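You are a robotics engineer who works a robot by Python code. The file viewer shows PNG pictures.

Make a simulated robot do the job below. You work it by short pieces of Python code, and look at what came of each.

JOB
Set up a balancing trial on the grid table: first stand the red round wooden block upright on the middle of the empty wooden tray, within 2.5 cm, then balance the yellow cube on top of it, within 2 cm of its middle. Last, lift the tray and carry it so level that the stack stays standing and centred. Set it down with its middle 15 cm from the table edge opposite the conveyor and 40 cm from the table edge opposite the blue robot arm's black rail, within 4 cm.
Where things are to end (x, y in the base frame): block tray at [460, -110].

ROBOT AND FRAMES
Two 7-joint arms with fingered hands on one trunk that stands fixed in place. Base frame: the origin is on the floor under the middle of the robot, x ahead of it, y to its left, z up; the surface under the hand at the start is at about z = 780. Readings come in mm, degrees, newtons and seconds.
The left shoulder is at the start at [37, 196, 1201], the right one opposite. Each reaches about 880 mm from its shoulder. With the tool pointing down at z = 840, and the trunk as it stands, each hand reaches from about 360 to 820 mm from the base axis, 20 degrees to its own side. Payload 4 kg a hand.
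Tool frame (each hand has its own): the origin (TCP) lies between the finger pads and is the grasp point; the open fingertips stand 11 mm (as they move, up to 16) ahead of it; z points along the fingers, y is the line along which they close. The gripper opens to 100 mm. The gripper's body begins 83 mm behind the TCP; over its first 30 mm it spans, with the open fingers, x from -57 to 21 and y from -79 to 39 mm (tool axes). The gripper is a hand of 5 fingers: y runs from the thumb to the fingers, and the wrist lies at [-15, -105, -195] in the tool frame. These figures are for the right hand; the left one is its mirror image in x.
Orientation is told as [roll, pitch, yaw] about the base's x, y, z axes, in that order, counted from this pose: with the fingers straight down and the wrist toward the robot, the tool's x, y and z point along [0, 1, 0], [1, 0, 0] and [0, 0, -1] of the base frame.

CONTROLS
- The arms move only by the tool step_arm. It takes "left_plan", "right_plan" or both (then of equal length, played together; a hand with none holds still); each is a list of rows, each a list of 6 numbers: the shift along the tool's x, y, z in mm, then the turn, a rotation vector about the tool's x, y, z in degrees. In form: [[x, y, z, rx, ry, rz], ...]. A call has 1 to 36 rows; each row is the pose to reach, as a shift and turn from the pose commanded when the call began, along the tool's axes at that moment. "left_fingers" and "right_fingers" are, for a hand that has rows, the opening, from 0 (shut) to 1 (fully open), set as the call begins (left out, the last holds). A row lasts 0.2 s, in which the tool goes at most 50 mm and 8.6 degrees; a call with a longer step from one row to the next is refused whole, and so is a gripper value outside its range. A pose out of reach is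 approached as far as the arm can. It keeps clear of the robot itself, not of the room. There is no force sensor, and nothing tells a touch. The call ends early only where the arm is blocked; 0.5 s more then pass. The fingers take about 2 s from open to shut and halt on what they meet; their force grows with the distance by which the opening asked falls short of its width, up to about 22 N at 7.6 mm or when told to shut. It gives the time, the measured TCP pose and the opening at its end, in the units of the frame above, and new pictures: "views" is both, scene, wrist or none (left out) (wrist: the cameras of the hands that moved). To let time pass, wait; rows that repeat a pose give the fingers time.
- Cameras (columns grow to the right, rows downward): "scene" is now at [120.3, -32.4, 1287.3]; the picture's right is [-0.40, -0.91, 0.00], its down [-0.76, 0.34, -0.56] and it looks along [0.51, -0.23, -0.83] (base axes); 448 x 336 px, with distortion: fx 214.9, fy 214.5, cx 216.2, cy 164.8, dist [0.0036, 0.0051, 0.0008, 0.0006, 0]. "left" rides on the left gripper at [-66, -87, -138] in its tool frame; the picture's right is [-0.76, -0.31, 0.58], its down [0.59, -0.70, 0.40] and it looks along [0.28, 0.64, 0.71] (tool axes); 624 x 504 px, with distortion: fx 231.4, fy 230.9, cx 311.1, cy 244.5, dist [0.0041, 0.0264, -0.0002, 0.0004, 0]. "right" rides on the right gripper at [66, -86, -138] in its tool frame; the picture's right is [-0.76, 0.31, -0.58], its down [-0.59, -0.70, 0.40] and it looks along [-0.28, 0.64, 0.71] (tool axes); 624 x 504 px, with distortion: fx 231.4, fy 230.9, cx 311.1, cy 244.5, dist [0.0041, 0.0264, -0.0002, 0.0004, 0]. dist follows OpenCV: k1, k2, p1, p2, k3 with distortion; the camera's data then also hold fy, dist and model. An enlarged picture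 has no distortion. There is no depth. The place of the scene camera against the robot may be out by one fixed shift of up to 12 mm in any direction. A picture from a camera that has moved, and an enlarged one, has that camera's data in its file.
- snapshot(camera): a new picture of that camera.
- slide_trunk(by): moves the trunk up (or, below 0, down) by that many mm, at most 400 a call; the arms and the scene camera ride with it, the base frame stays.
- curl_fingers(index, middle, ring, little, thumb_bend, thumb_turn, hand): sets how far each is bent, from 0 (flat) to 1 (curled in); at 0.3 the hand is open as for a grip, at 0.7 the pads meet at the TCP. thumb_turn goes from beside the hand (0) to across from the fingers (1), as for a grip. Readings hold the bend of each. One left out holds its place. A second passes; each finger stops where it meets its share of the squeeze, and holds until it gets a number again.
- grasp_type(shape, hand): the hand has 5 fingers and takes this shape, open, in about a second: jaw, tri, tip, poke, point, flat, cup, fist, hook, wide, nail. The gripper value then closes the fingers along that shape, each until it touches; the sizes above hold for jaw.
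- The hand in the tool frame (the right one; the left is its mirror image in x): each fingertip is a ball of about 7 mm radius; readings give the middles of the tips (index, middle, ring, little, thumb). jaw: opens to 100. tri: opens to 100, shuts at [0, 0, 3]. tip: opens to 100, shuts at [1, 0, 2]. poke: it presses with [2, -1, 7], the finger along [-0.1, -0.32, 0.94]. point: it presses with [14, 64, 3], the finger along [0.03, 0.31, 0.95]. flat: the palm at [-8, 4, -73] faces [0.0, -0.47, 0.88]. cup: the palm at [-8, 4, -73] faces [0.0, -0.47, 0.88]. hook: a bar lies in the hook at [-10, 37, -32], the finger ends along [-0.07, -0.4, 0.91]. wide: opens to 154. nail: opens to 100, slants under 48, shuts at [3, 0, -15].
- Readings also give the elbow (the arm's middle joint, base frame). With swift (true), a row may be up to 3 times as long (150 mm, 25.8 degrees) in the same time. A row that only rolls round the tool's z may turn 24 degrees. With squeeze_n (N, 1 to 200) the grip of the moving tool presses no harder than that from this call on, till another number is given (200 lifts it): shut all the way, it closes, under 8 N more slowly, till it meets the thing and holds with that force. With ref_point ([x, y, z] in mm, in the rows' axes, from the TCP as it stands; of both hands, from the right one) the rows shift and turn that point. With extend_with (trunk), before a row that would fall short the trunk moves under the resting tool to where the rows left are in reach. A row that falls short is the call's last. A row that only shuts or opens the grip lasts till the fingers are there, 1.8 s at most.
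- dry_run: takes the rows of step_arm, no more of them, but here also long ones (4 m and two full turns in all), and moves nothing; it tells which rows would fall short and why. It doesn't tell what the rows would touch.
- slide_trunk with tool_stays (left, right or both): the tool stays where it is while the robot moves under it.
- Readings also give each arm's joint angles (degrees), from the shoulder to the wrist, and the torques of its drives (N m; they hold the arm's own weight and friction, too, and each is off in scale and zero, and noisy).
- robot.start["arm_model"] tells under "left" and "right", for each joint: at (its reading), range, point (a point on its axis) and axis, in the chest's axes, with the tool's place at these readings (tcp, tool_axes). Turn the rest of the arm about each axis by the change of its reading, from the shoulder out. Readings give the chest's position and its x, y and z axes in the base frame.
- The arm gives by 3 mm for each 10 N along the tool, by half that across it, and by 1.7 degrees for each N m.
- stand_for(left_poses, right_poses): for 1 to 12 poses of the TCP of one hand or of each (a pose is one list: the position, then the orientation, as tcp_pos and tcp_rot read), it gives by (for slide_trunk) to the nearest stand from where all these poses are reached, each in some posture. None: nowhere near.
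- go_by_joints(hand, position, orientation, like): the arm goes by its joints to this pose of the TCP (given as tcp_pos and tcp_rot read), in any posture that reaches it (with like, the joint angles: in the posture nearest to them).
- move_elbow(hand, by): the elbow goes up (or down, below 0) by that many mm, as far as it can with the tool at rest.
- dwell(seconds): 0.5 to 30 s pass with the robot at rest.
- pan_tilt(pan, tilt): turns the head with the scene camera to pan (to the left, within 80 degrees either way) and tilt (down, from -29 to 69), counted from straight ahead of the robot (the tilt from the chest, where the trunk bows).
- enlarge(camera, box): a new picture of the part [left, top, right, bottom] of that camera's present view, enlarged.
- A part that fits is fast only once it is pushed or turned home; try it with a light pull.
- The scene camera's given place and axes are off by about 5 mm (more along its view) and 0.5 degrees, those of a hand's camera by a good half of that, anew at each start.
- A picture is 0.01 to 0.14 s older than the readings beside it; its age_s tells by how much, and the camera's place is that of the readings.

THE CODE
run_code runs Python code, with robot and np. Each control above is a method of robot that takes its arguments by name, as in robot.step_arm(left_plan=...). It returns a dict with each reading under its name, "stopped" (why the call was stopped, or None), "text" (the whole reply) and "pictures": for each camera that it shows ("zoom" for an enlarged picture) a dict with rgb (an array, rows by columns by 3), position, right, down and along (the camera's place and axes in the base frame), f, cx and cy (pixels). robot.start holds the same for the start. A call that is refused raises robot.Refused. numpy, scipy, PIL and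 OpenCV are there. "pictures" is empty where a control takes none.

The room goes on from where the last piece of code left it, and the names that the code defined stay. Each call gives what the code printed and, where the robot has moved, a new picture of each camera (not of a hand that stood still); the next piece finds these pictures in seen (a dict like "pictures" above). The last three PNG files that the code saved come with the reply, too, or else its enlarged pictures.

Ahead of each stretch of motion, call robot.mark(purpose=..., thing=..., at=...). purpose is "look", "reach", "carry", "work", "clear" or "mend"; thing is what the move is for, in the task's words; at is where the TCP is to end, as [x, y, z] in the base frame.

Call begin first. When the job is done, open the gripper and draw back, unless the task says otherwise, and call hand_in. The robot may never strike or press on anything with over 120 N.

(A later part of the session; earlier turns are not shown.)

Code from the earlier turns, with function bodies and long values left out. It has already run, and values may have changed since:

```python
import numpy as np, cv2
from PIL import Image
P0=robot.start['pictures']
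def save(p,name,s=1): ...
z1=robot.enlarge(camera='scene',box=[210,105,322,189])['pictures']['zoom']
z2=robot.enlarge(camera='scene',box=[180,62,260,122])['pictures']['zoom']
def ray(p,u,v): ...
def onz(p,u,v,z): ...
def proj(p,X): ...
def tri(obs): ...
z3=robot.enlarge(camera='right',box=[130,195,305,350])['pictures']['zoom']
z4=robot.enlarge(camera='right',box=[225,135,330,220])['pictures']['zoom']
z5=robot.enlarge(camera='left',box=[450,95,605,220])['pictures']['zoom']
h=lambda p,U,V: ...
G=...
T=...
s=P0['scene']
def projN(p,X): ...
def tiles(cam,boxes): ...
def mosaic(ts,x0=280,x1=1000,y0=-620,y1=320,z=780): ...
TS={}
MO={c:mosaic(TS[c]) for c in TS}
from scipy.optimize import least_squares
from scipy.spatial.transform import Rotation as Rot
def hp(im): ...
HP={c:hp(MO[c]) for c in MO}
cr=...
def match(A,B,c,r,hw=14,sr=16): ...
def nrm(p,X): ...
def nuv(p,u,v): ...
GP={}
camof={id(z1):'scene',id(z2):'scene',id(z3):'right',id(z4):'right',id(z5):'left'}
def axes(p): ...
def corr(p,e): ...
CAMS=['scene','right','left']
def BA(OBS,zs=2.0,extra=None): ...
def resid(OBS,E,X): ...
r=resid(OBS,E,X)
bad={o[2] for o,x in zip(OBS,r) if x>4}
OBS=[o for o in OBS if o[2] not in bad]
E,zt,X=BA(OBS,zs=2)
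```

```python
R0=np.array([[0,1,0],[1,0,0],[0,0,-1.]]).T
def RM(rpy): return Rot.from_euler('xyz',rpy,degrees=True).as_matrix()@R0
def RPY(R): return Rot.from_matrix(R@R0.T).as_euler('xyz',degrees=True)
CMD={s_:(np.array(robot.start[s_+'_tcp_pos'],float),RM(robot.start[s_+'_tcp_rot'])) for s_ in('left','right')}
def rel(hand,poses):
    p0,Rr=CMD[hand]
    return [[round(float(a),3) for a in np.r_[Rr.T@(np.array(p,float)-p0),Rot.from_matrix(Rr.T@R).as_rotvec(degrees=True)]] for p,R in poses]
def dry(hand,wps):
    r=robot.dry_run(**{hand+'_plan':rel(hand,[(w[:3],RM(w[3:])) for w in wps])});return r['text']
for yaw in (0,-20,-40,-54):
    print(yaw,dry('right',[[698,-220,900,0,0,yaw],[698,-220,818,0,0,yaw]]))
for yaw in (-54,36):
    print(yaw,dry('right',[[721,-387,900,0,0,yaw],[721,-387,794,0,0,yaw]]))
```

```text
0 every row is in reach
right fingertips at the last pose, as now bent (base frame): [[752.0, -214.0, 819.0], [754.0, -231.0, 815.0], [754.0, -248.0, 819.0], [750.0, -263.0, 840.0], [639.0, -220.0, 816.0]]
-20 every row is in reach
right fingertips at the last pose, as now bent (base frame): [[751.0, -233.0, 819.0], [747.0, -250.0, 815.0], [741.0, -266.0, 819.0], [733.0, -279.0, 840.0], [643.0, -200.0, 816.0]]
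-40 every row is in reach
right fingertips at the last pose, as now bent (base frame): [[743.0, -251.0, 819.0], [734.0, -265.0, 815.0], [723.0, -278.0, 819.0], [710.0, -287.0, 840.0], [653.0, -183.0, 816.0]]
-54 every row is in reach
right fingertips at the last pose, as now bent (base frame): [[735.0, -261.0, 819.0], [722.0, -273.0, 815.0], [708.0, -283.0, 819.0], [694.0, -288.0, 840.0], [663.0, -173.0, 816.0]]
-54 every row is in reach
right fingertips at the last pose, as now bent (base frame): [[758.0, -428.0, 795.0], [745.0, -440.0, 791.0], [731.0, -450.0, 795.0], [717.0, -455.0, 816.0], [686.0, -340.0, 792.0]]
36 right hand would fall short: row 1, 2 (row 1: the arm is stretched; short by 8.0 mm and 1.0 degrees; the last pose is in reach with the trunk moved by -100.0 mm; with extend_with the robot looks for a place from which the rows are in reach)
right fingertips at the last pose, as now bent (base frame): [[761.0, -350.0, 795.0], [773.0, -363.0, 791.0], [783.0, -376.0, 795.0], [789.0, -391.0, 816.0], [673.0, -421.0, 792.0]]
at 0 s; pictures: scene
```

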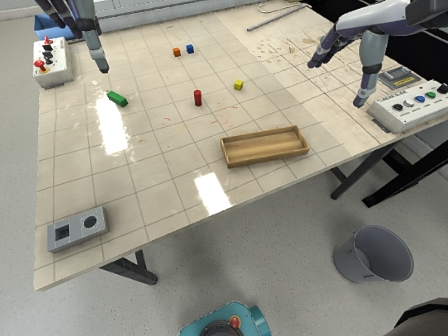

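```python
print(dry('right',[[698,-220,880,0,0,-10],[698,-220,818,0,0,-10],[698,-220,880,0,0,-10],[436,-326,880,0,0,-10],[436,-326,823,0,0,-10],[436,-326,890,0,0,-10],[721,-387,860,0,0,-54],[721,-387,794,0,0,-54],[721,-387,860,0,0,-54],[436,-326,890,0,0,-11],[436,-326,850,0,0,-11],[436,-326,920,0,0,-11],[413,-439,880,0,0,79],[413,-439,799,0,0,79],[413,-439,830,0,0,79],[437,-224,830,0,0,79],[437,-224,799,0,0,79]]))
print(dry('left',[[480,-180,920,0,0,-80],[458,-212,860,0,0,-101],[458,-212,799,0,0,-101],[458,-212,830,0,0,-101],[483,4,830,0,0,-101],[483,4,799,0,0,-101]]))
print(dry('left',[[455,-228,920,0,0,-11],[455,-228,799,0,0,-11],[479,-12,830,0,0,-11],[479,-12,799,0,0,-11]]))
```

```text
every row is in reach
right fingertips at the last pose, as now bent (base frame): [[441.0, -169.0, 800.0], [458.0, -170.0, 796.0], [475.0, -174.0, 800.0], [489.0, -180.0, 821.0], [425.0, -281.0, 797.0]]
every row is in reach
left fingertips at the last pose, as now bent (base frame): [[468.0, -49.0, 798.0], [484.0, -54.0, 794.0], [501.0, -58.0, 798.0], [516.0, -57.0, 819.0], [496.0, 61.0, 796.0]]
every row is in reach
left fingertips at the last pose, as now bent (base frame): [[533.0, -28.0, 799.0], [538.0, -12.0, 795.0], [543.0, 5.0, 799.0], [541.0, 20.0, 820.0], [423.0, -1.0, 795.0]]
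at 0 s; pictures: scene
```

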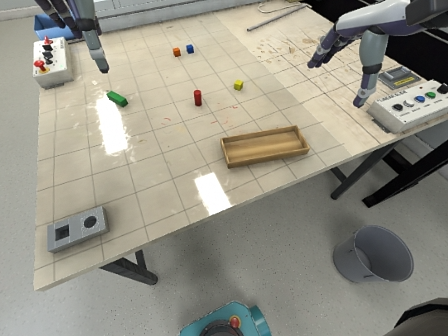

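```python
from scipy.interpolate import BSpline
def path(hand,wps,n=None,vmax=42,wmax=7.5,ease=True):
    """smooth B-spline from the commanded pose; inner waypoints are control points, the last is reached"""
    p0,Rr=CMD[hand];C=np.array([np.r_[p0,RPY(Rr)]]+[list(w) for w in wps],float)
    k=min(2,len(C)-1);t=np.r_[[0]*k,np.linspace(0,1,len(C)-k+1),[1]*k]
    Q=BSpline(t,C,k)(np.linspace(0,1,600))
    d=np.diff(Q,axis=0);c=np.maximum(np.linalg.norm(d[:,:3],axis=1)/vmax,np.linalg.norm(d[:,3:],axis=1)/wmax)+1e-9
    S=np.r_[0,np.cumsum(c)]
    if n is None: n=max(2,int(np.ceil(S[-1]/0.75)))
    tt=np.linspace(0,1,1001);v=np.clip(np.minimum(tt,1-tt)/0.25,0,1) if ease else np.ones_like(tt)
    v=v*v*(3-2*v);sp=np.cumsum(v);sp=(sp-sp[0])/(sp[-1]-sp[0])
    ss=np.interp(np.arange(1,n+1)/n,tt,sp)*S[-1]
    W=np.stack([np.interp(ss,S,Q[:,i]) for i in range(6)],1)
    return [(w[:3],RM(w[3:])) for w in W]
def show(r,hands=('right',)):
    print('t',r['time'],'stopped',r['stopped'],'chest',r['chest position'])
    for s_ in hands:
        print(s_,r[s_+'_tcp_pos'],r[s_+'_tcp_rot'],'w',r[s_+'_grip_width'],'cmd',CMD[s_][0].round(1),RPY(CMD[s_][1]).round(1))
        print('  tips',r[s_+'_fingertips'],'\n  q',r[s_+'_joint angles'],'elbow',r[s_+'_elbow'])
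def go(plans,**kw):
    args={s_+'_plan':rel(s_,P) for s_,P in plans.items()}
    r=robot.step_arm(**args,**kw)
    for s_,P in plans.items(): CMD[s_]=(np.array(P[-1][0],float),P[-1][1])
    show(r,list(plans));
    if r['stopped']: print(r['text'])
    return r
def check(plans):
    print(robot.dry_run(**{s_+'_plan':rel(s_,P) for s_,P in plans.items()})['text'])
Pp=path('right',[[620,-250,960,0,0,-10],[696,-218,872,0,0,-10]])
print(len(Pp));check({'right':Pp})
robot.mark(purpose='reach',thing='red round wooden block',at=[698,-220,818])
r=robot.grasp_type(shape='tri',hand='right');show(r)
r=go({'right':Pp},right_fingers=0.6,views='both')
V1=r['pictures']
```

```text
14
every row is in reach
right fingertips at the last pose, as now bent (base frame): [[751.0, -222.0, 873.0], [750.0, -239.0, 869.0], [747.0, -255.0, 873.0], [740.0, -270.0, 894.0], [638.0, -208.0, 870.0]]
t 0.9 stopped None chest [18.8, 0.4, 1202.5]
right [349.6, -360.5, 1056.5] [0.1, -0.1, 0.0] w 99.5 cmd [ 349.7 -360.5 1056.5] [ 0.1 -0.1  0. ]
  tips [[9.1, 54.4, -0.2], [-8.9, 56.6, 4.1], [-23.6, -15.5, -35.9], [-34.4, -13.7, -41.6], [0.5, -57.3, 2.1]] 
  q [11.7, 146.7, -33.1, 140.9, 69.6, -8.7, 65.6] elbow [23.8, -396.9, 1483.0]
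t 5.5 stopped None chest [18.8, 0.6, 1202.3]
right [696.2, -216.5, 872.1] [-0.2, 0.2, -9.7] w 60.3 cmd [ 696. -218.  872.] [  0.   0. -10.]
  tips [[8.8, 36.7, 3.4], [-8.7, 37.3, 3.8], [-23.8, -16.6, -41.4], [-33.0, -16.2, -49.0], [-0.8, -38.5, 2.8]] 
  q [56.0, 27.9, -44.8, 72.3, 28.2, -71.3, 38.8] elbow [301.7, -337.0, 1030.5]
at 6 s; pictures: scene, right
```

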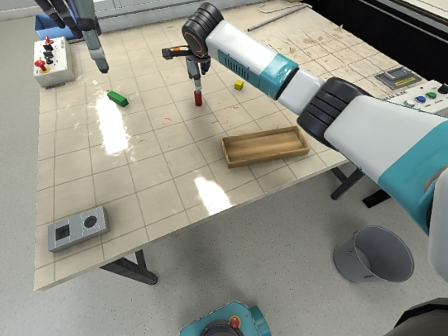

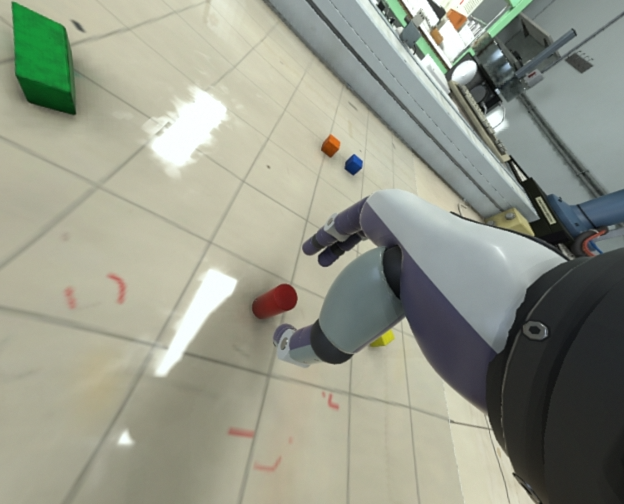

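```python
za=robot.enlarge(camera='right',box=[225,215,410,365])['pictures']['zoom']
zb=robot.enlarge(camera='scene',box=[160,55,250,122])['pictures']['zoom']
def draw(p,pts,name,s=2,circ=()):
    im=cv2.resize(p['rgb'],None,fx=s,fy=s,interpolation=cv2.INTER_CUBIC)
    for X_ in pts:
        u,v=(proj(p,X_)+.5)*s-.5;cv2.circle(im,(int(round(u)),int(round(v))),2,(0,255,0),-1)
    for X_,rad in circ:
        u,v=(proj(p,X_)+.5)*s-.5;cv2.circle(im,(int(round(u)),int(round(v))),int(rad*p['f']*s/((X_-p['position'])@p['along'])),(0,255,255),1)
    Image.fromarray(im).save(name)
def ring(c,rad,z,n=24): return [np.array([c[0]+rad*np.cos(a),c[1]+rad*np.sin(a),z]) for a in np.linspace(0,2*np.pi,n,endpoint=False)]
def tipsw(r,hand): return [np.array(r[hand+'_tcp_pos'])+RM(r[hand+'_tcp_rot'])@np.array(t) for t in r[hand+'_fingertips']]
pts=ring((698,-220.5),12,831.5)+ring((698,-220.5),12,780.3)
draw(corr(za,E['right']),pts,'a.png',2,[(t,7) for t in tipsw(r,'right')])
draw(corr(zb,E['scene']),pts,'b.png',2,[(t,7) for t in tipsw(r,'right')])
TS['r1']=tiles('right',[[x,y,x+186,y+150] for x in (20,200) for y in (70,210,353)])
MO['r1']=mosaic([corr(p,E['right']) for p in TS['r1']]);save(MO['r1'],'m.png',1.3)
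```

```text
at 6 s; pictures: a.png, b.png, m.png
```

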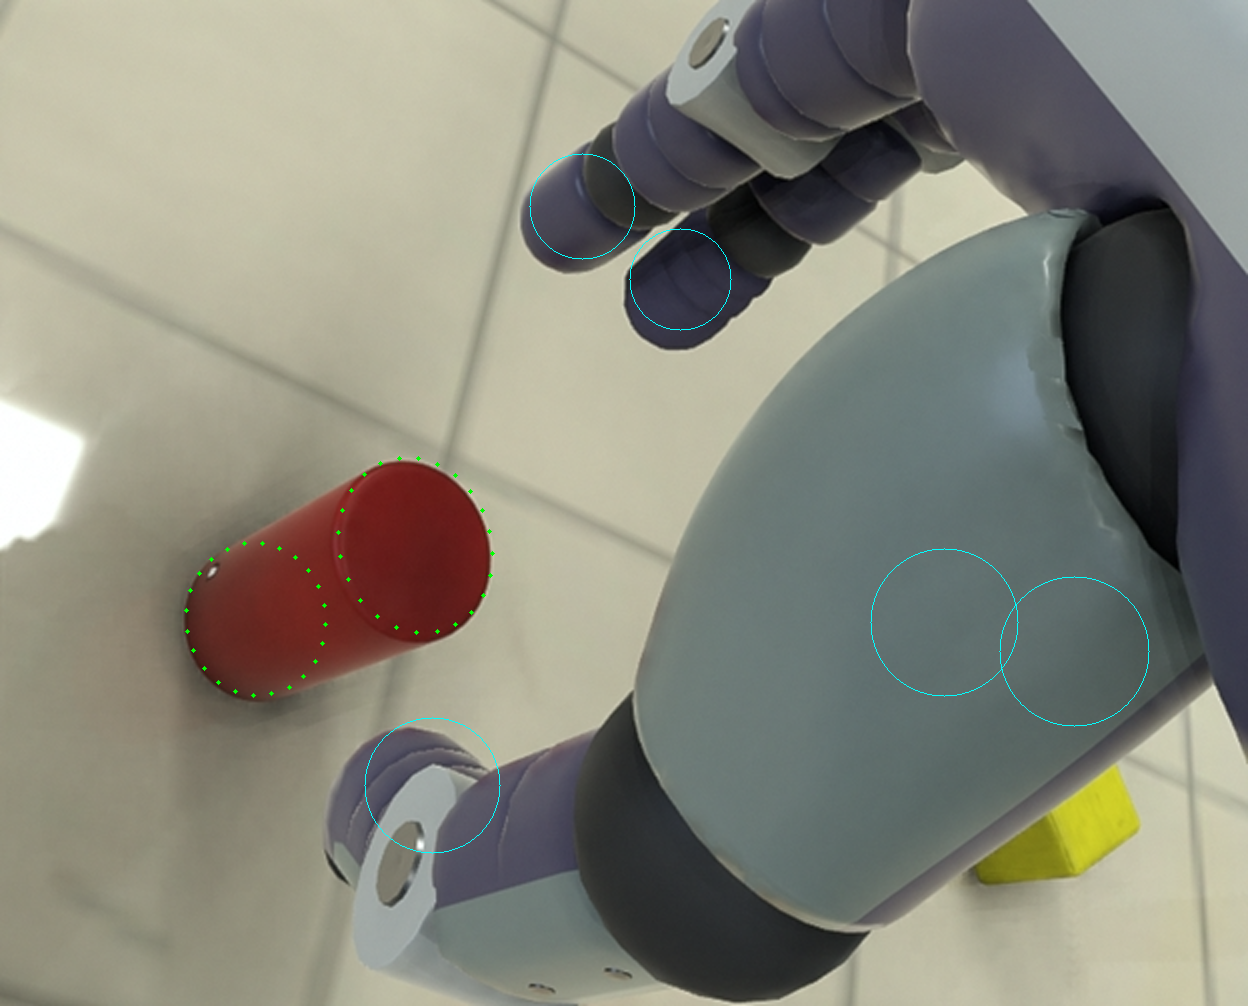

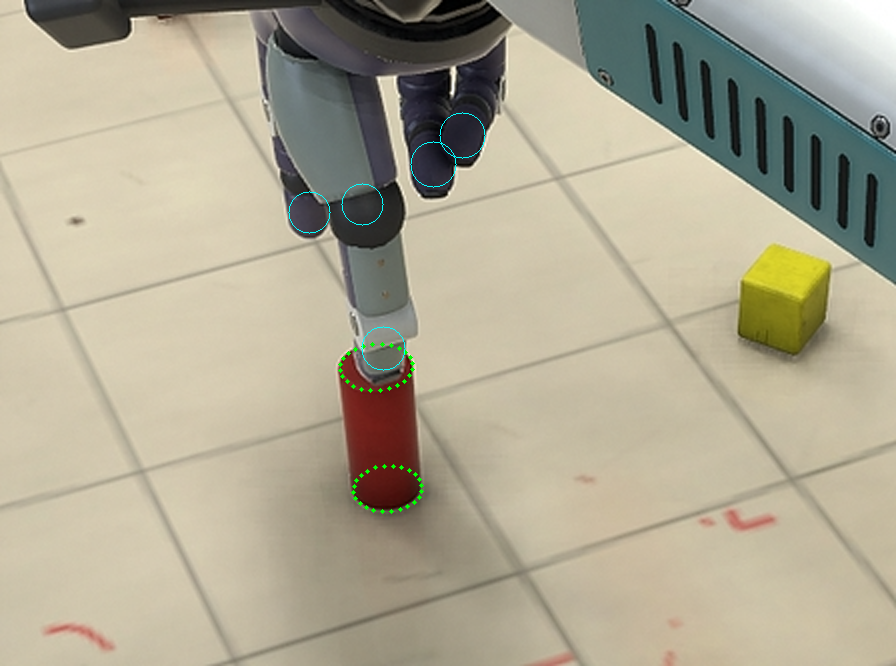

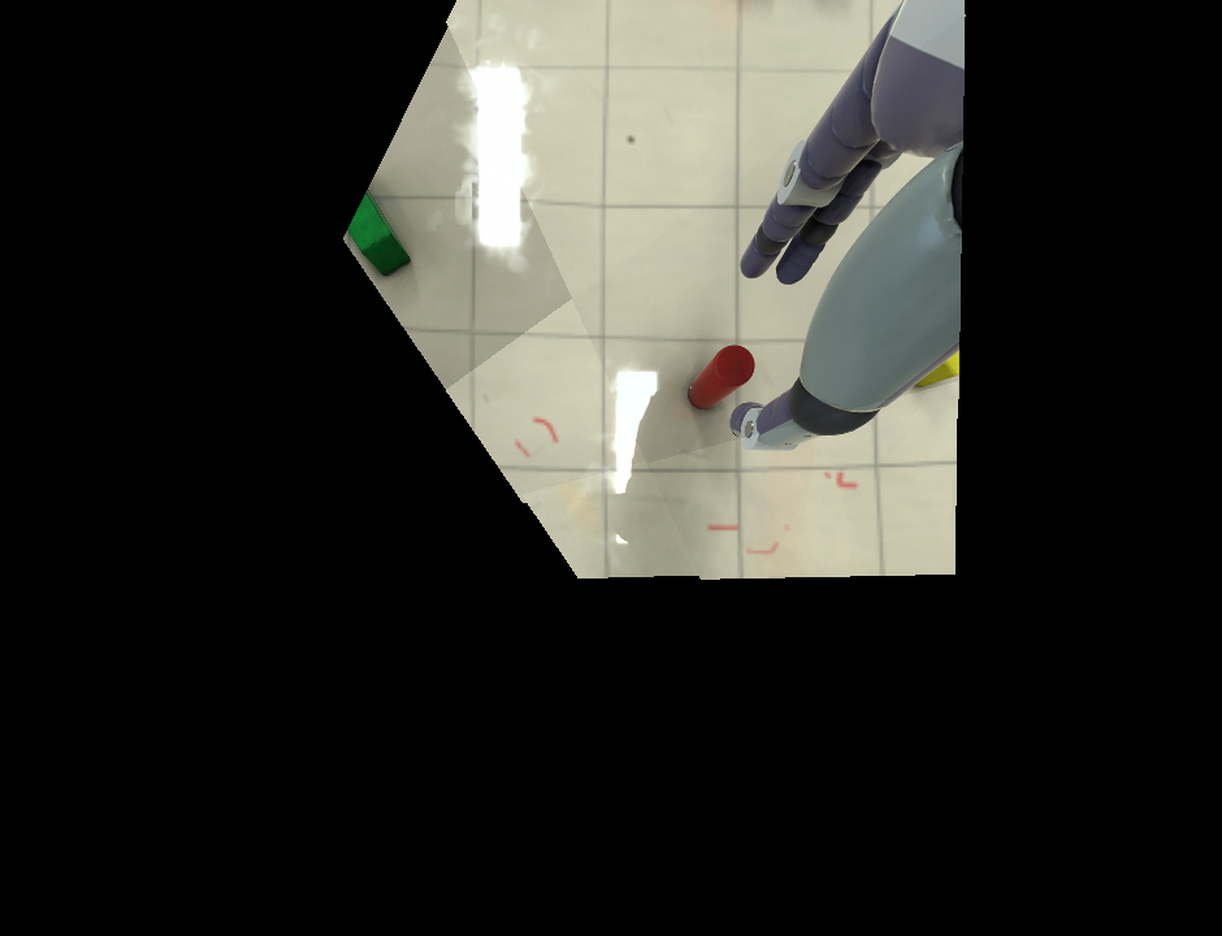

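```python
r=go({'right':path('right',[[698,-220.8,817,0,0,-10]],n=5)})
r=go({'right':[CMD['right']]},right_fingers=0.0,squeeze_n=10,views='both')
za=robot.enlarge(camera='right',box=[225,215,410,365])['pictures']['zoom']
zb=robot.enlarge(camera='scene',box=[160,55,250,122])['pictures']['zoom']
draw(corr(za,E['right']),pts,'a.png',1.5,[(t,7) for t in tipsw(r,'right')])
draw(corr(zb,E['scene']),pts,'b.png',2,[(t,7) for t in tipsw(r,'right')])
```

```text
t 7.2 stopped None chest [19.3, 0.9, 1201.4]
right [698.9, -220.4, 818.2] [-0.1, 0.2, -9.7] w 60.3 cmd [ 698.  -220.8  817. ] [  0.   0. -10.]
  tips [[8.8, 36.7, 3.4], [-8.7, 37.3, 3.8], [-23.8, -16.6, -41.4], [-33.0, -16.2, -49.0], [-0.8, -38.5, 2.8]] 
  q [52.9, 26.1, -45.3, 66.5, 26.0, -64.1, 38.5] elbow [293.8, -328.5, 1009.7]
t 9.8 stopped None chest [18.9, 1.0, 1201.4]
right [696.5, -222.3, 817.6] [-0.1, 0.1, -9.8] w 16.6 cmd [ 698.  -220.8  817. ] [  0.   0. -10.]
  tips [[8.8, 11.6, 3.1], [-9.1, 12.9, 3.1], [-22.8, -18.7, -45.5], [-30.9, -18.9, -54.5], [0.0, -20.3, 2.8]] 
  q [52.8, 26.2, -45.3, 66.8, 26.0, -64.2, 38.5] elbow [290.6, -328.3, 1011.6]
at 10 s; pictures: scene, right, a.png, b.png
```

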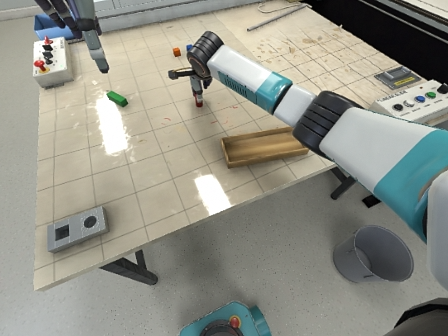

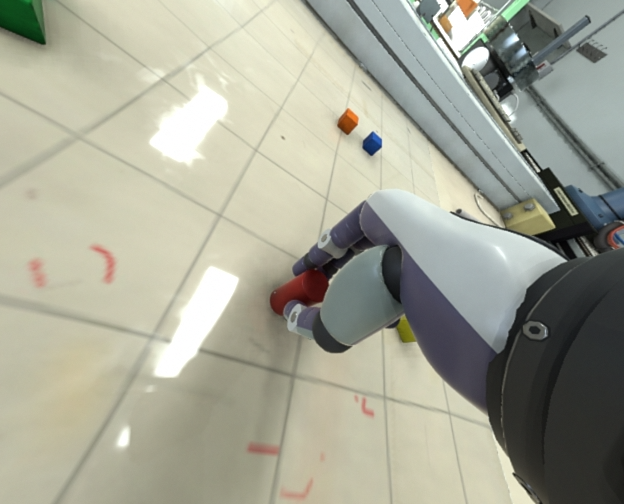

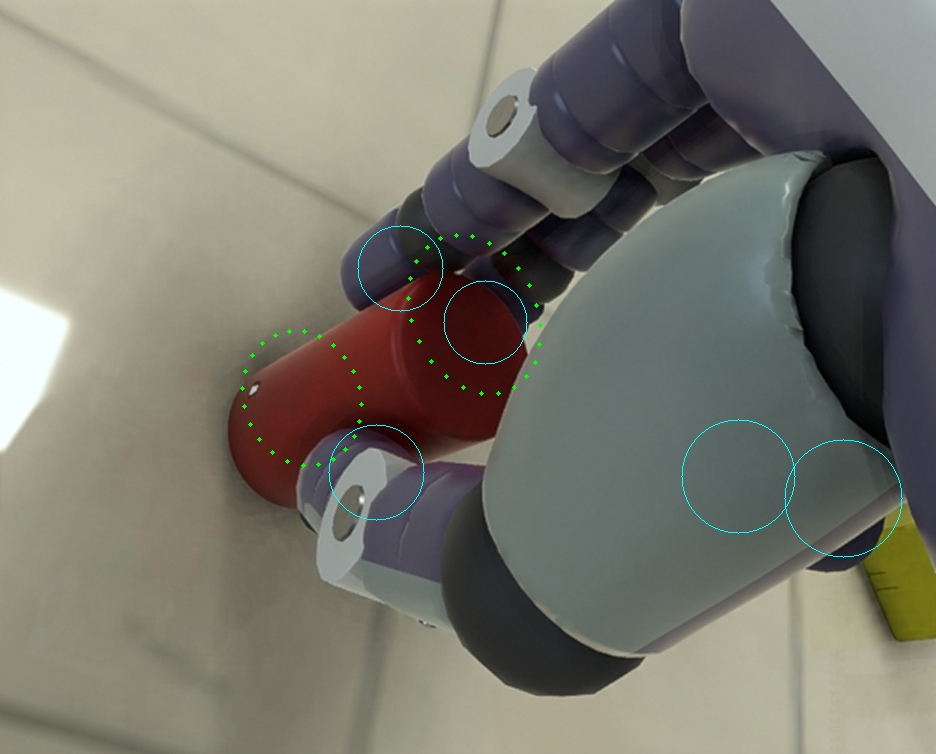

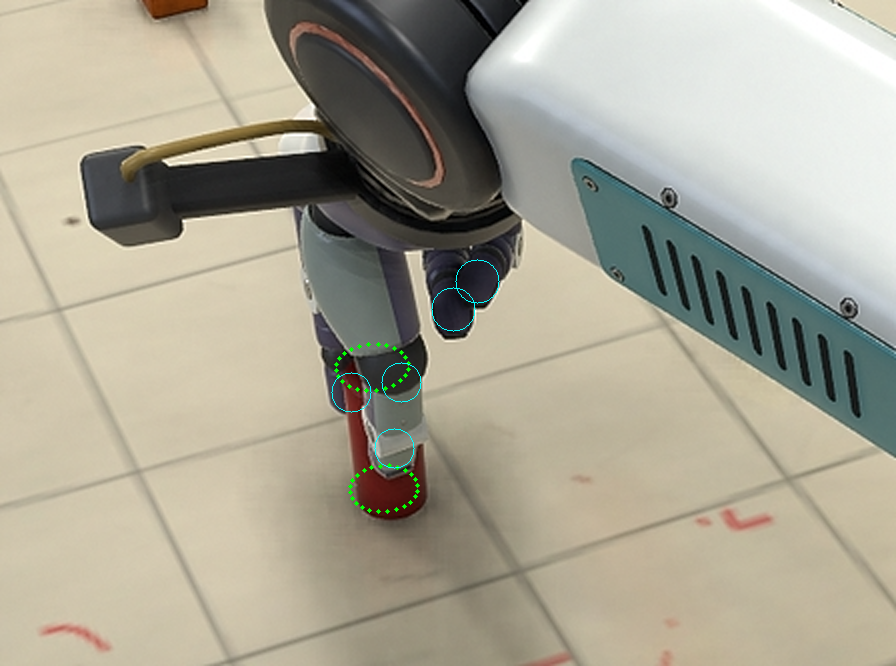

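```python
robot.mark(purpose='carry',thing='red round wooden block',at=[440,-326,823])
Pp=path('right',[[695,-222,895,0,0,-10],[442,-325,905,0,0,-11],[440,-326.5,845,0,0,-11]],n=16)
check({'right':Pp})
r=go({'right':Pp},views='both')
za=robot.enlarge(camera='right',box=[170,200,400,386])['pictures']['zoom']
zb=robot.enlarge(camera='scene',box=[210,90,322,174])['pictures']['zoom']
TC=[X[k] for k in('FL','FR','NR','NL')];tc=np.mean(TC,0)
def inhand(r,hand,q): return np.array(r[hand+'_tcp_pos'])+RM(r[hand+'_tcp_rot'])@np.array(q,float)
def cylpts(r,x,y,z0=-14,z1=37.3,rad=12.5):
    return [inhand(r,'right',[x+rad*np.cos(a),y+rad*np.sin(a),z]) for z in(z0,z1) for a in np.linspace(0,2*np.pi,24,endpoint=False)]
pts=TC+cylpts(r,0,-4.5)+[np.r_[tc[:2],786]]
draw(corr(za,E['right']),pts,'a.png',2)
draw(corr(zb,E['scene']),pts,'b.png',2)
```

```text
every row is in reach
right fingertips at the last pose, as now bent (base frame): [[453.0, -320.0, 843.0], [451.0, -338.0, 842.0], [418.0, -346.0, 892.0], [416.0, -354.0, 901.0], [420.0, -323.0, 843.0]]
t 13.2 stopped None chest [18.8, 0.9, 1201.5]
right [438.9, -327.8, 846.4] [0.0, 0.0, -10.9] w 15.9 cmd [ 440.  -326.5  845. ] [  0.   0. -11.]
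  tips [[8.8, 11.6, 3.1], [-9.1, 12.9, 3.1], [-22.8, -20.5, -55.0], [-31.5, -16.7, -63.0], [0.0, -20.3, 2.8]] 
  q [13.7, 72.0, -31.6, 125.3, 30.9, -64.5, 63.2] elbow [84.7, -520.0, 1084.6]
at 13 s; pictures: scene, right, a.png, b.png
```

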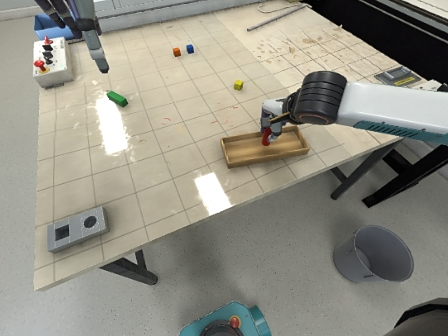

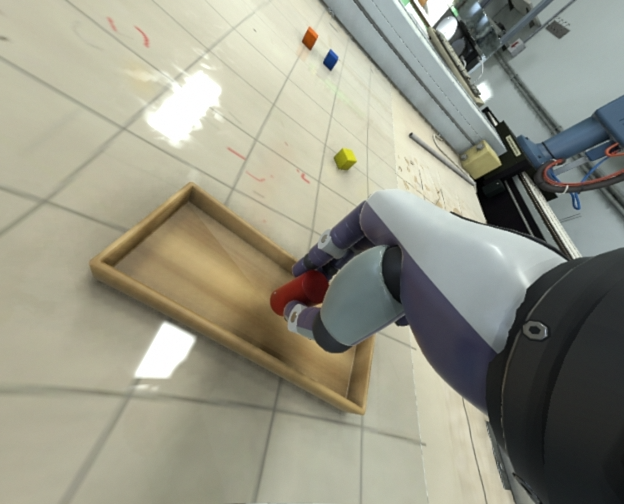

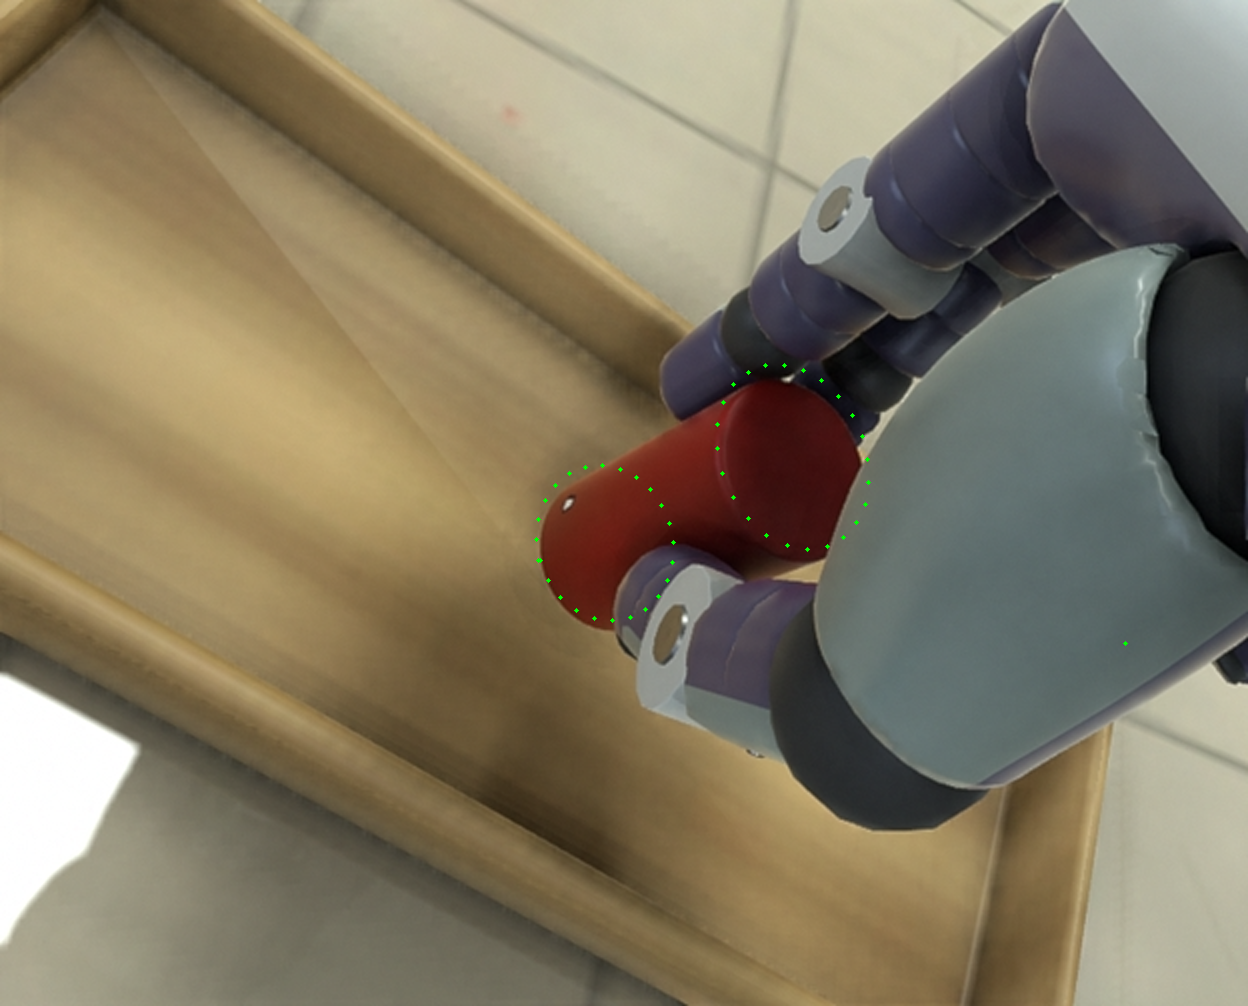

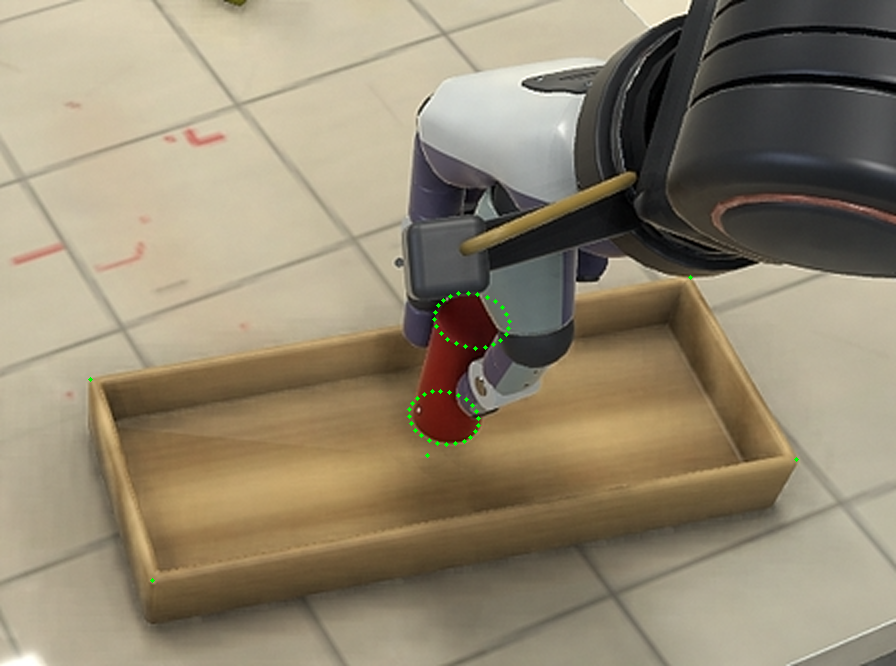

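```python
zc=robot.enlarge(camera='right',box=[80,170,230,291])['pictures']['zoom']
zd=robot.enlarge(camera='scene',box=[270,115,320,165])['pictures']['zoom']
draw(corr(zc,E['right']),TC,'a.png',2)
draw(corr(zd,E['scene']),TC,'b.png',2)
```

```text
at 13 s; pictures: a.png, b.png
```

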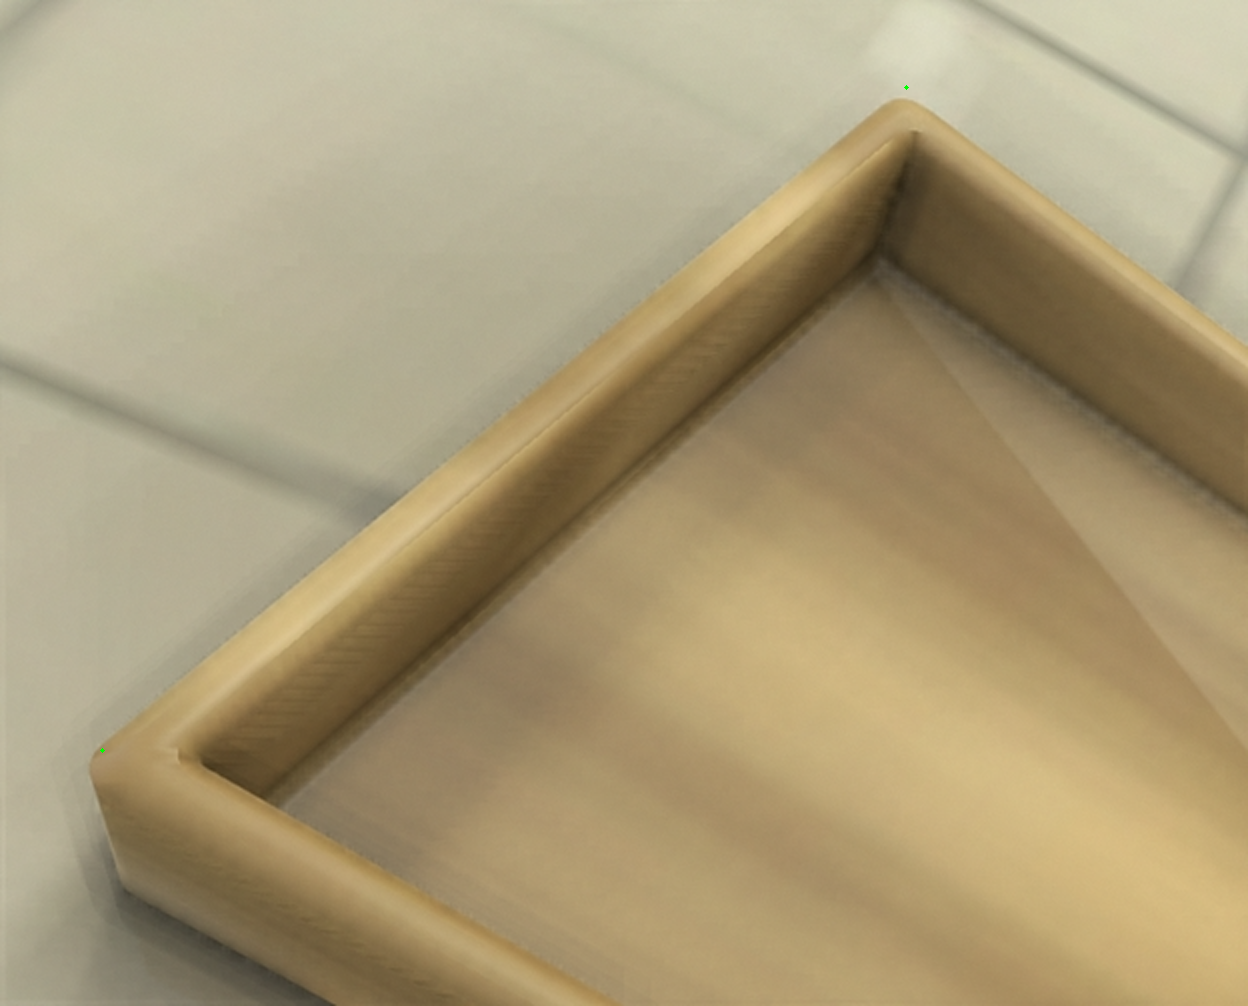

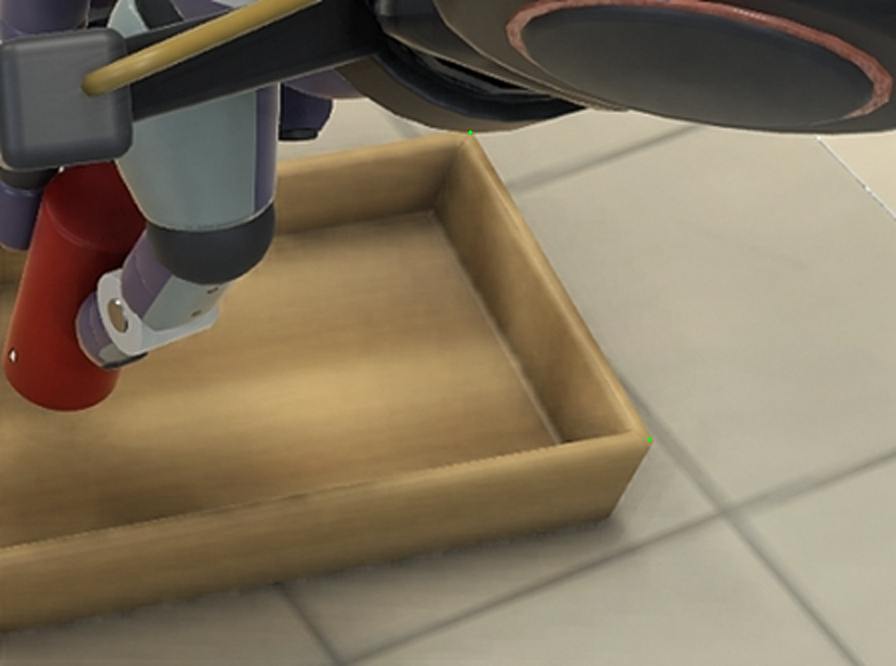

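```python
cc=corr(zc,E['right']);cd=corr(zd,E['scene']);c3=corr(z3,E['right'])
def vert(p,U,V,xy):
    o,d=ray(*h(p,U,V));t=(np.array(xy)-o[:2])@d[:2]/(d[:2]@d[:2]);return (o+t*d).round(1)
for zt_ in(806,807.5):
    a=onz(*h(cc,915,133),zt_);print('iFL top',a.round(1),vert(cc,880,265,a[:2]))
    a=onz(*h(cd,462,146),zt_);print('iFR top',a.round(1),vert(cd,432,211,a[:2]))
print(tri([h(cc,915,133),h(c3,477,110),h(corr(z1,E['scene']),101,266)]))
print(tri([h(cc,880,265),h(c3,462,152)]))
print('NL',onz(*h(cc,95,757),807).round(1),'iNL',onz(*h(cc,190,757),807).round(1),'bNL',onz(*h(cc,122,888),780.3).round(1),'FL',onz(*h(cc,902,95),807).round(1))
print(tc)
```

```text
iFL top [ 500.6 -220.6  806. ] [ 500.8 -221.8  780.9]
iFR top [ 455.4 -448.   806. ] [ 455.7 -447.8  784. ]
iFL top [ 499.5 -220.8  807.5] [ 499.7 -222.   782.6]
iFR top [ 454.3 -446.8  807.5] [ 454.7 -446.5  785.6]
(array([ 500.9, -220.7,  806.4]), [0.5, 0.4, 0.1])
(array([ 506.6, -220.4,  773.1]), [0.7, 0.7])
NL [ 413.2 -199.7  807. ] iNL [ 415.5 -204.4  807. ] bNL [ 411.6 -200.4  780.3] FL [ 503.4 -217.8  807. ]
[ 435.88781635 -325.59272064  807.29412114]
at 13 s; pictures: none, as the robot has not moved
```

```python
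r=go({'right':path('right',[[441.3,-326,820,0,0,-11]],n=5)},views='both')
print(r['right_joint torques'])
za=robot.enlarge(camera='right',box=[225,215,410,365])['pictures']['zoom']
zb=robot.enlarge(camera='scene',box=[235,110,295,155])['pictures']['zoom']
pts=cylpts(r,-0.5,-5.5)
draw(corr(za,E['right']),pts,'a.png',1.5)
draw(corr(zb,E['scene']),pts,'b.png',2)
```

```text
t 14.4 stopped None chest [18.3, -0.6, 1201.5]
right [440.2, -326.3, 822.9] [0.0, 0.0, -10.9] w 15.9 cmd [ 441.3 -326.   820. ] [  0.   0. -11.]
  tips [[8.8, 11.6, 3.1], [-9.1, 12.9, 3.1], [-22.8, -20.5, -55.0], [-31.5, -16.7, -63.0], [0.0, -20.3, 2.8]] 
  q [12.7, 69.4, -32.8, 122.7, 27.8, -63.0, 63.0] elbow [83.0, -512.8, 1072.1]
[5.6, 10.22, 4.71, 4.07, -0.57, 0.39, 0.0]
at 14 s; pictures: scene, right, a.png, b.png
```

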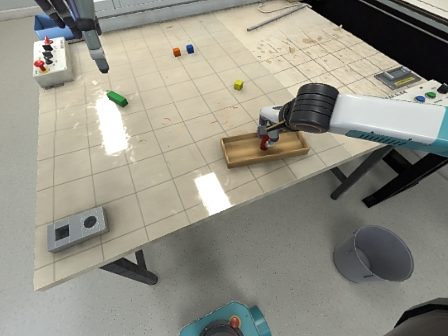

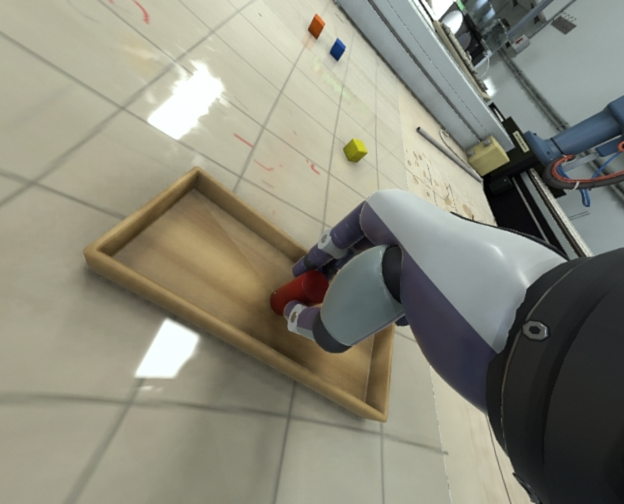

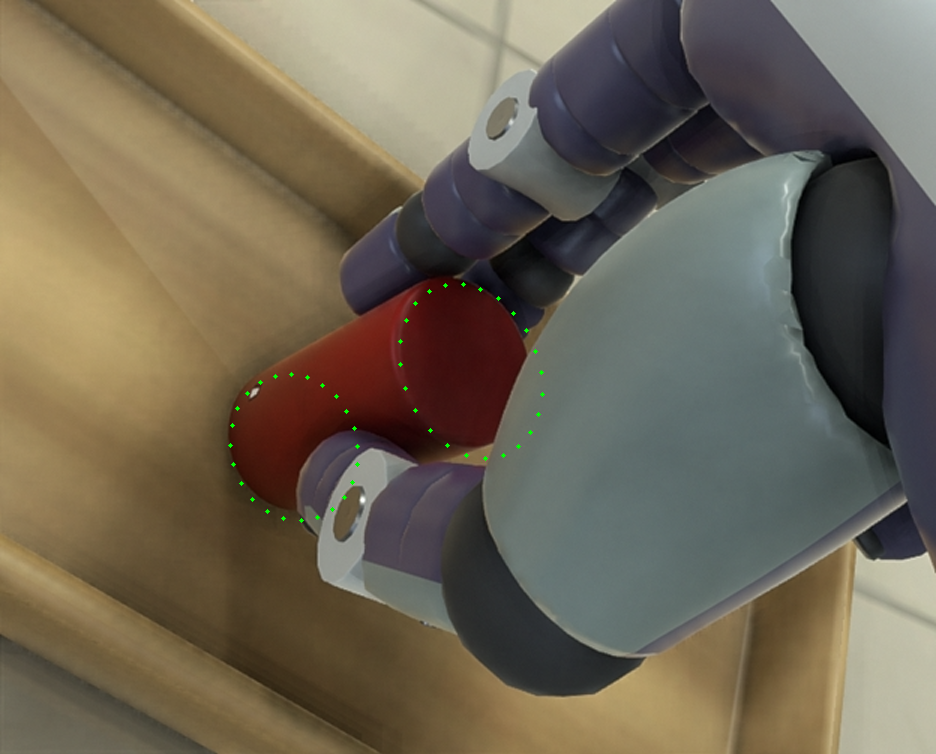

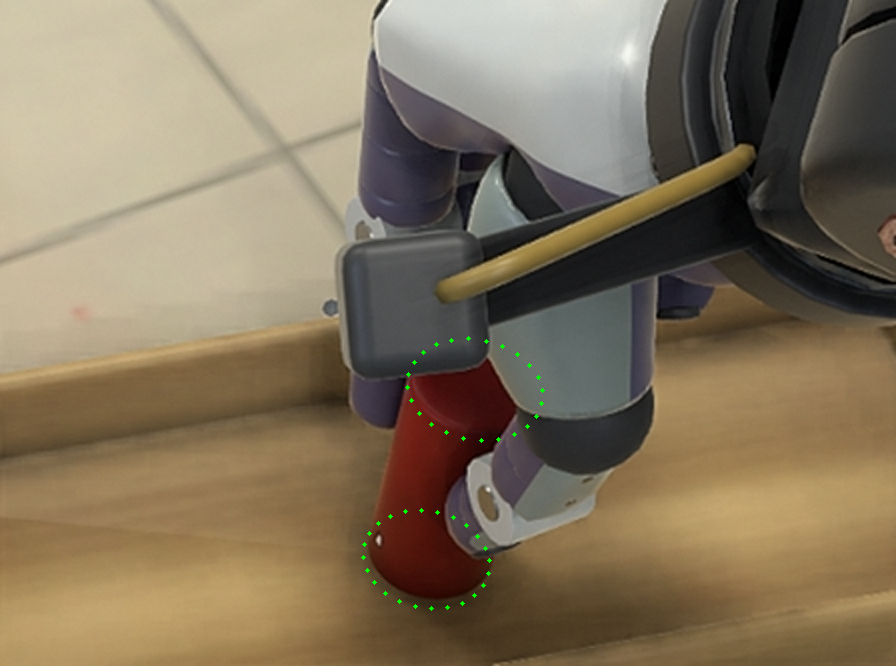

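```python
robot.mark(purpose='clear',thing='red round wooden block',at=[441,-326,870])
r=go({'right':[CMD['right']]},right_fingers=0.55)
robot.mark(purpose='reach',thing='yellow cube',at=[721,-387,795])
Pp=path('right',[[441,-326,875,0,0,-11],[450,-328,910,0,0,-13],[700,-383,890,0,0,-52],[720,-387,842,0,0,-54]],n=15)
print([p.round() for p,_ in Pp[:6]])
check({'right':Pp})
r=go({'right':Pp},views='both')
za=robot.enlarge(camera='right',box=[225,215,410,365])['pictures']['zoom']
zb=robot.enlarge(camera='scene',box=[210,105,322,189])['pictures']['zoom']
CC=[X[k] for k in('c1','c2','c3','c4')];CC+= [c-[0,0,24.5] for c in CC]
draw(corr(za,E['right']),CC,'a.png',2,[(t,7) for t in tipsw(r,'right')])
draw(corr(zb,E['scene']),TC+ring(tc,12,785)+ring(tc,12,836),'b.png',2)
```

```text
t 16.3 stopped None chest [18.4, -0.7, 1201.5]
right [439.8, -326.5, 823.1] [0.0, 0.0, -10.9] w 54.2 cmd [ 441.3 -326.   820. ] [  0.   0. -11.]
  tips [[9.0, 34.3, 4.2], [-9.0, 35.3, 4.5], [-24.0, -17.2, -40.8], [-33.5, -16.0, -50.1], [0.0, -35.6, 2.7]] 
  q [12.7, 69.3, -32.9, 122.7, 27.7, -63.0, 63.0] elbow [85.8, -512.6, 1071.0]
[array([ 441., -326.,  822.]), array([ 441., -326.,  834.]), array([ 442., -326.,  859.]), array([ 445., -327.,  891.]), array([ 473., -333.,  903.]), array([ 506., -340.,  904.])]
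every row is in reach
right fingertips at the last pose, as now bent (base frame): [[747.0, -409.0, 839.0], [733.0, -421.0, 839.0], [690.0, -387.0, 884.0], [684.0, -394.0, 892.0], [698.0, -358.0, 840.0]]
t 19.8 stopped None chest [18.4, -0.6, 1201.5]
right [719.9, -387.4, 842.9] [-0.3, -0.2, -53.7] w 54.1 cmd [ 720. -387.  842.] [  0.   0. -54.]
  tips [[9.0, 34.3, 4.2], [-9.0, 35.3, 4.5], [-24.0, -17.2, -40.8], [-33.5, -16.0, -50.1], [0.0, -35.6, 2.7]] 
  q [63.1, 23.9, -40.6, 41.7, 12.6, -72.3, 64.2] elbow [324.6, -316.2, 1058.6]
at 20 s; pictures: scene, right, a.png, b.png
```

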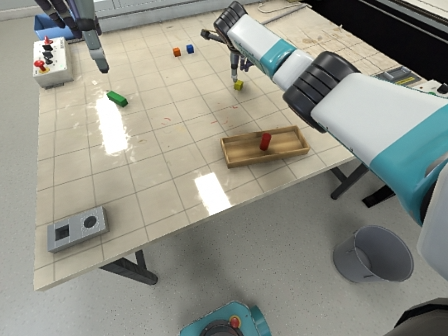

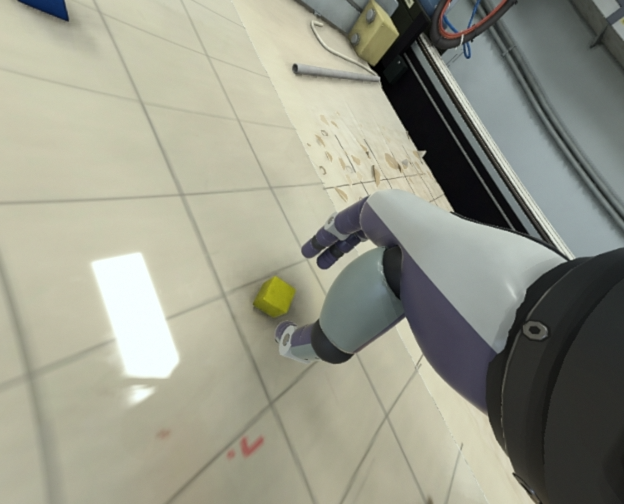

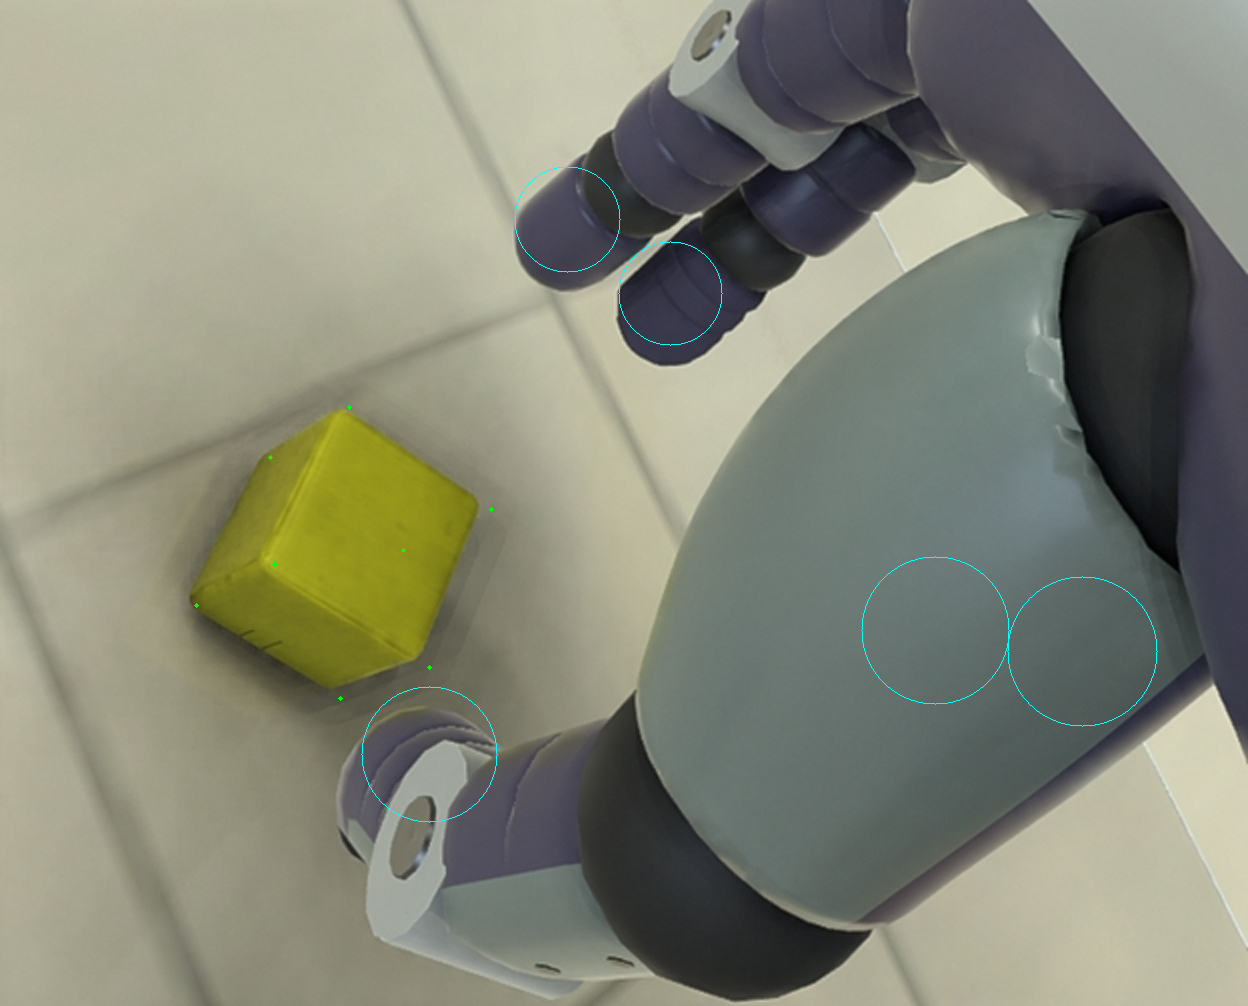

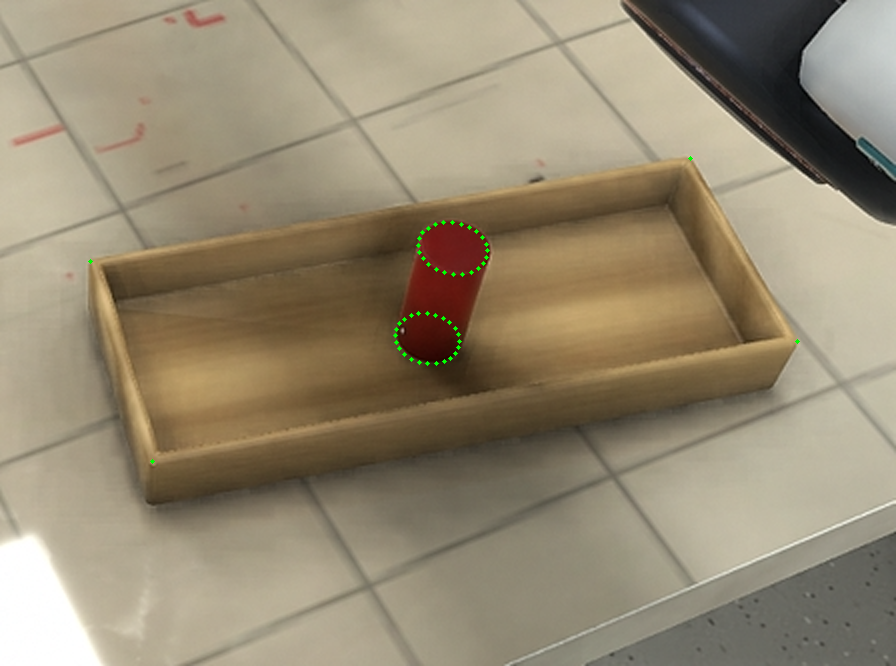

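```python
ca=corr(za,E['right'])
Q=np.array([onz(*h(ca,U,V),804.5) for U,V in[(267,560),(343,410),(479,503),(417,657)]])
print(Q.round(1),Q.mean(0).round(1))
for i in range(4):
    d=Q[(i+1)%4]-Q[i];print(np.linalg.norm(d).round(1),np.degrees(np.arctan2(d[1],d[0])).round(1))
print('in tool',RM(r['right_tcp_rot']).T@(Q.mean(0)-r['right_tcp_pos']))
print([onz(*h(ca,U,V),780.3).round(1) for U,V in[(190,598),(333,688)]])
print(dry('right',[[721,-388,795,0,0,-54]]))
```

```text
[[ 724.4 -369.8  804.5]
 [ 738.5 -389.   804.5]
 [ 719.3 -403.2  804.5]
 [ 704.9 -384.   804.5]] [ 721.8 -386.5  804.5]
23.8 -53.7
23.9 -143.6
24.0 126.9
24.1 36.0
in tool [ 2.28141795  0.26098786 38.38972579]
[array([ 724.7, -370. ,  780.3]), array([ 704.8, -384.4,  780.3])]
every row is in reach
right fingertips at the last pose, as now bent (base frame): [[748.0, -410.0, 792.0], [734.0, -422.0, 792.0], [691.0, -389.0, 837.0], [685.0, -395.0, 845.0], [699.0, -359.0, 793.0]]
at 20 s; pictures: scene
```

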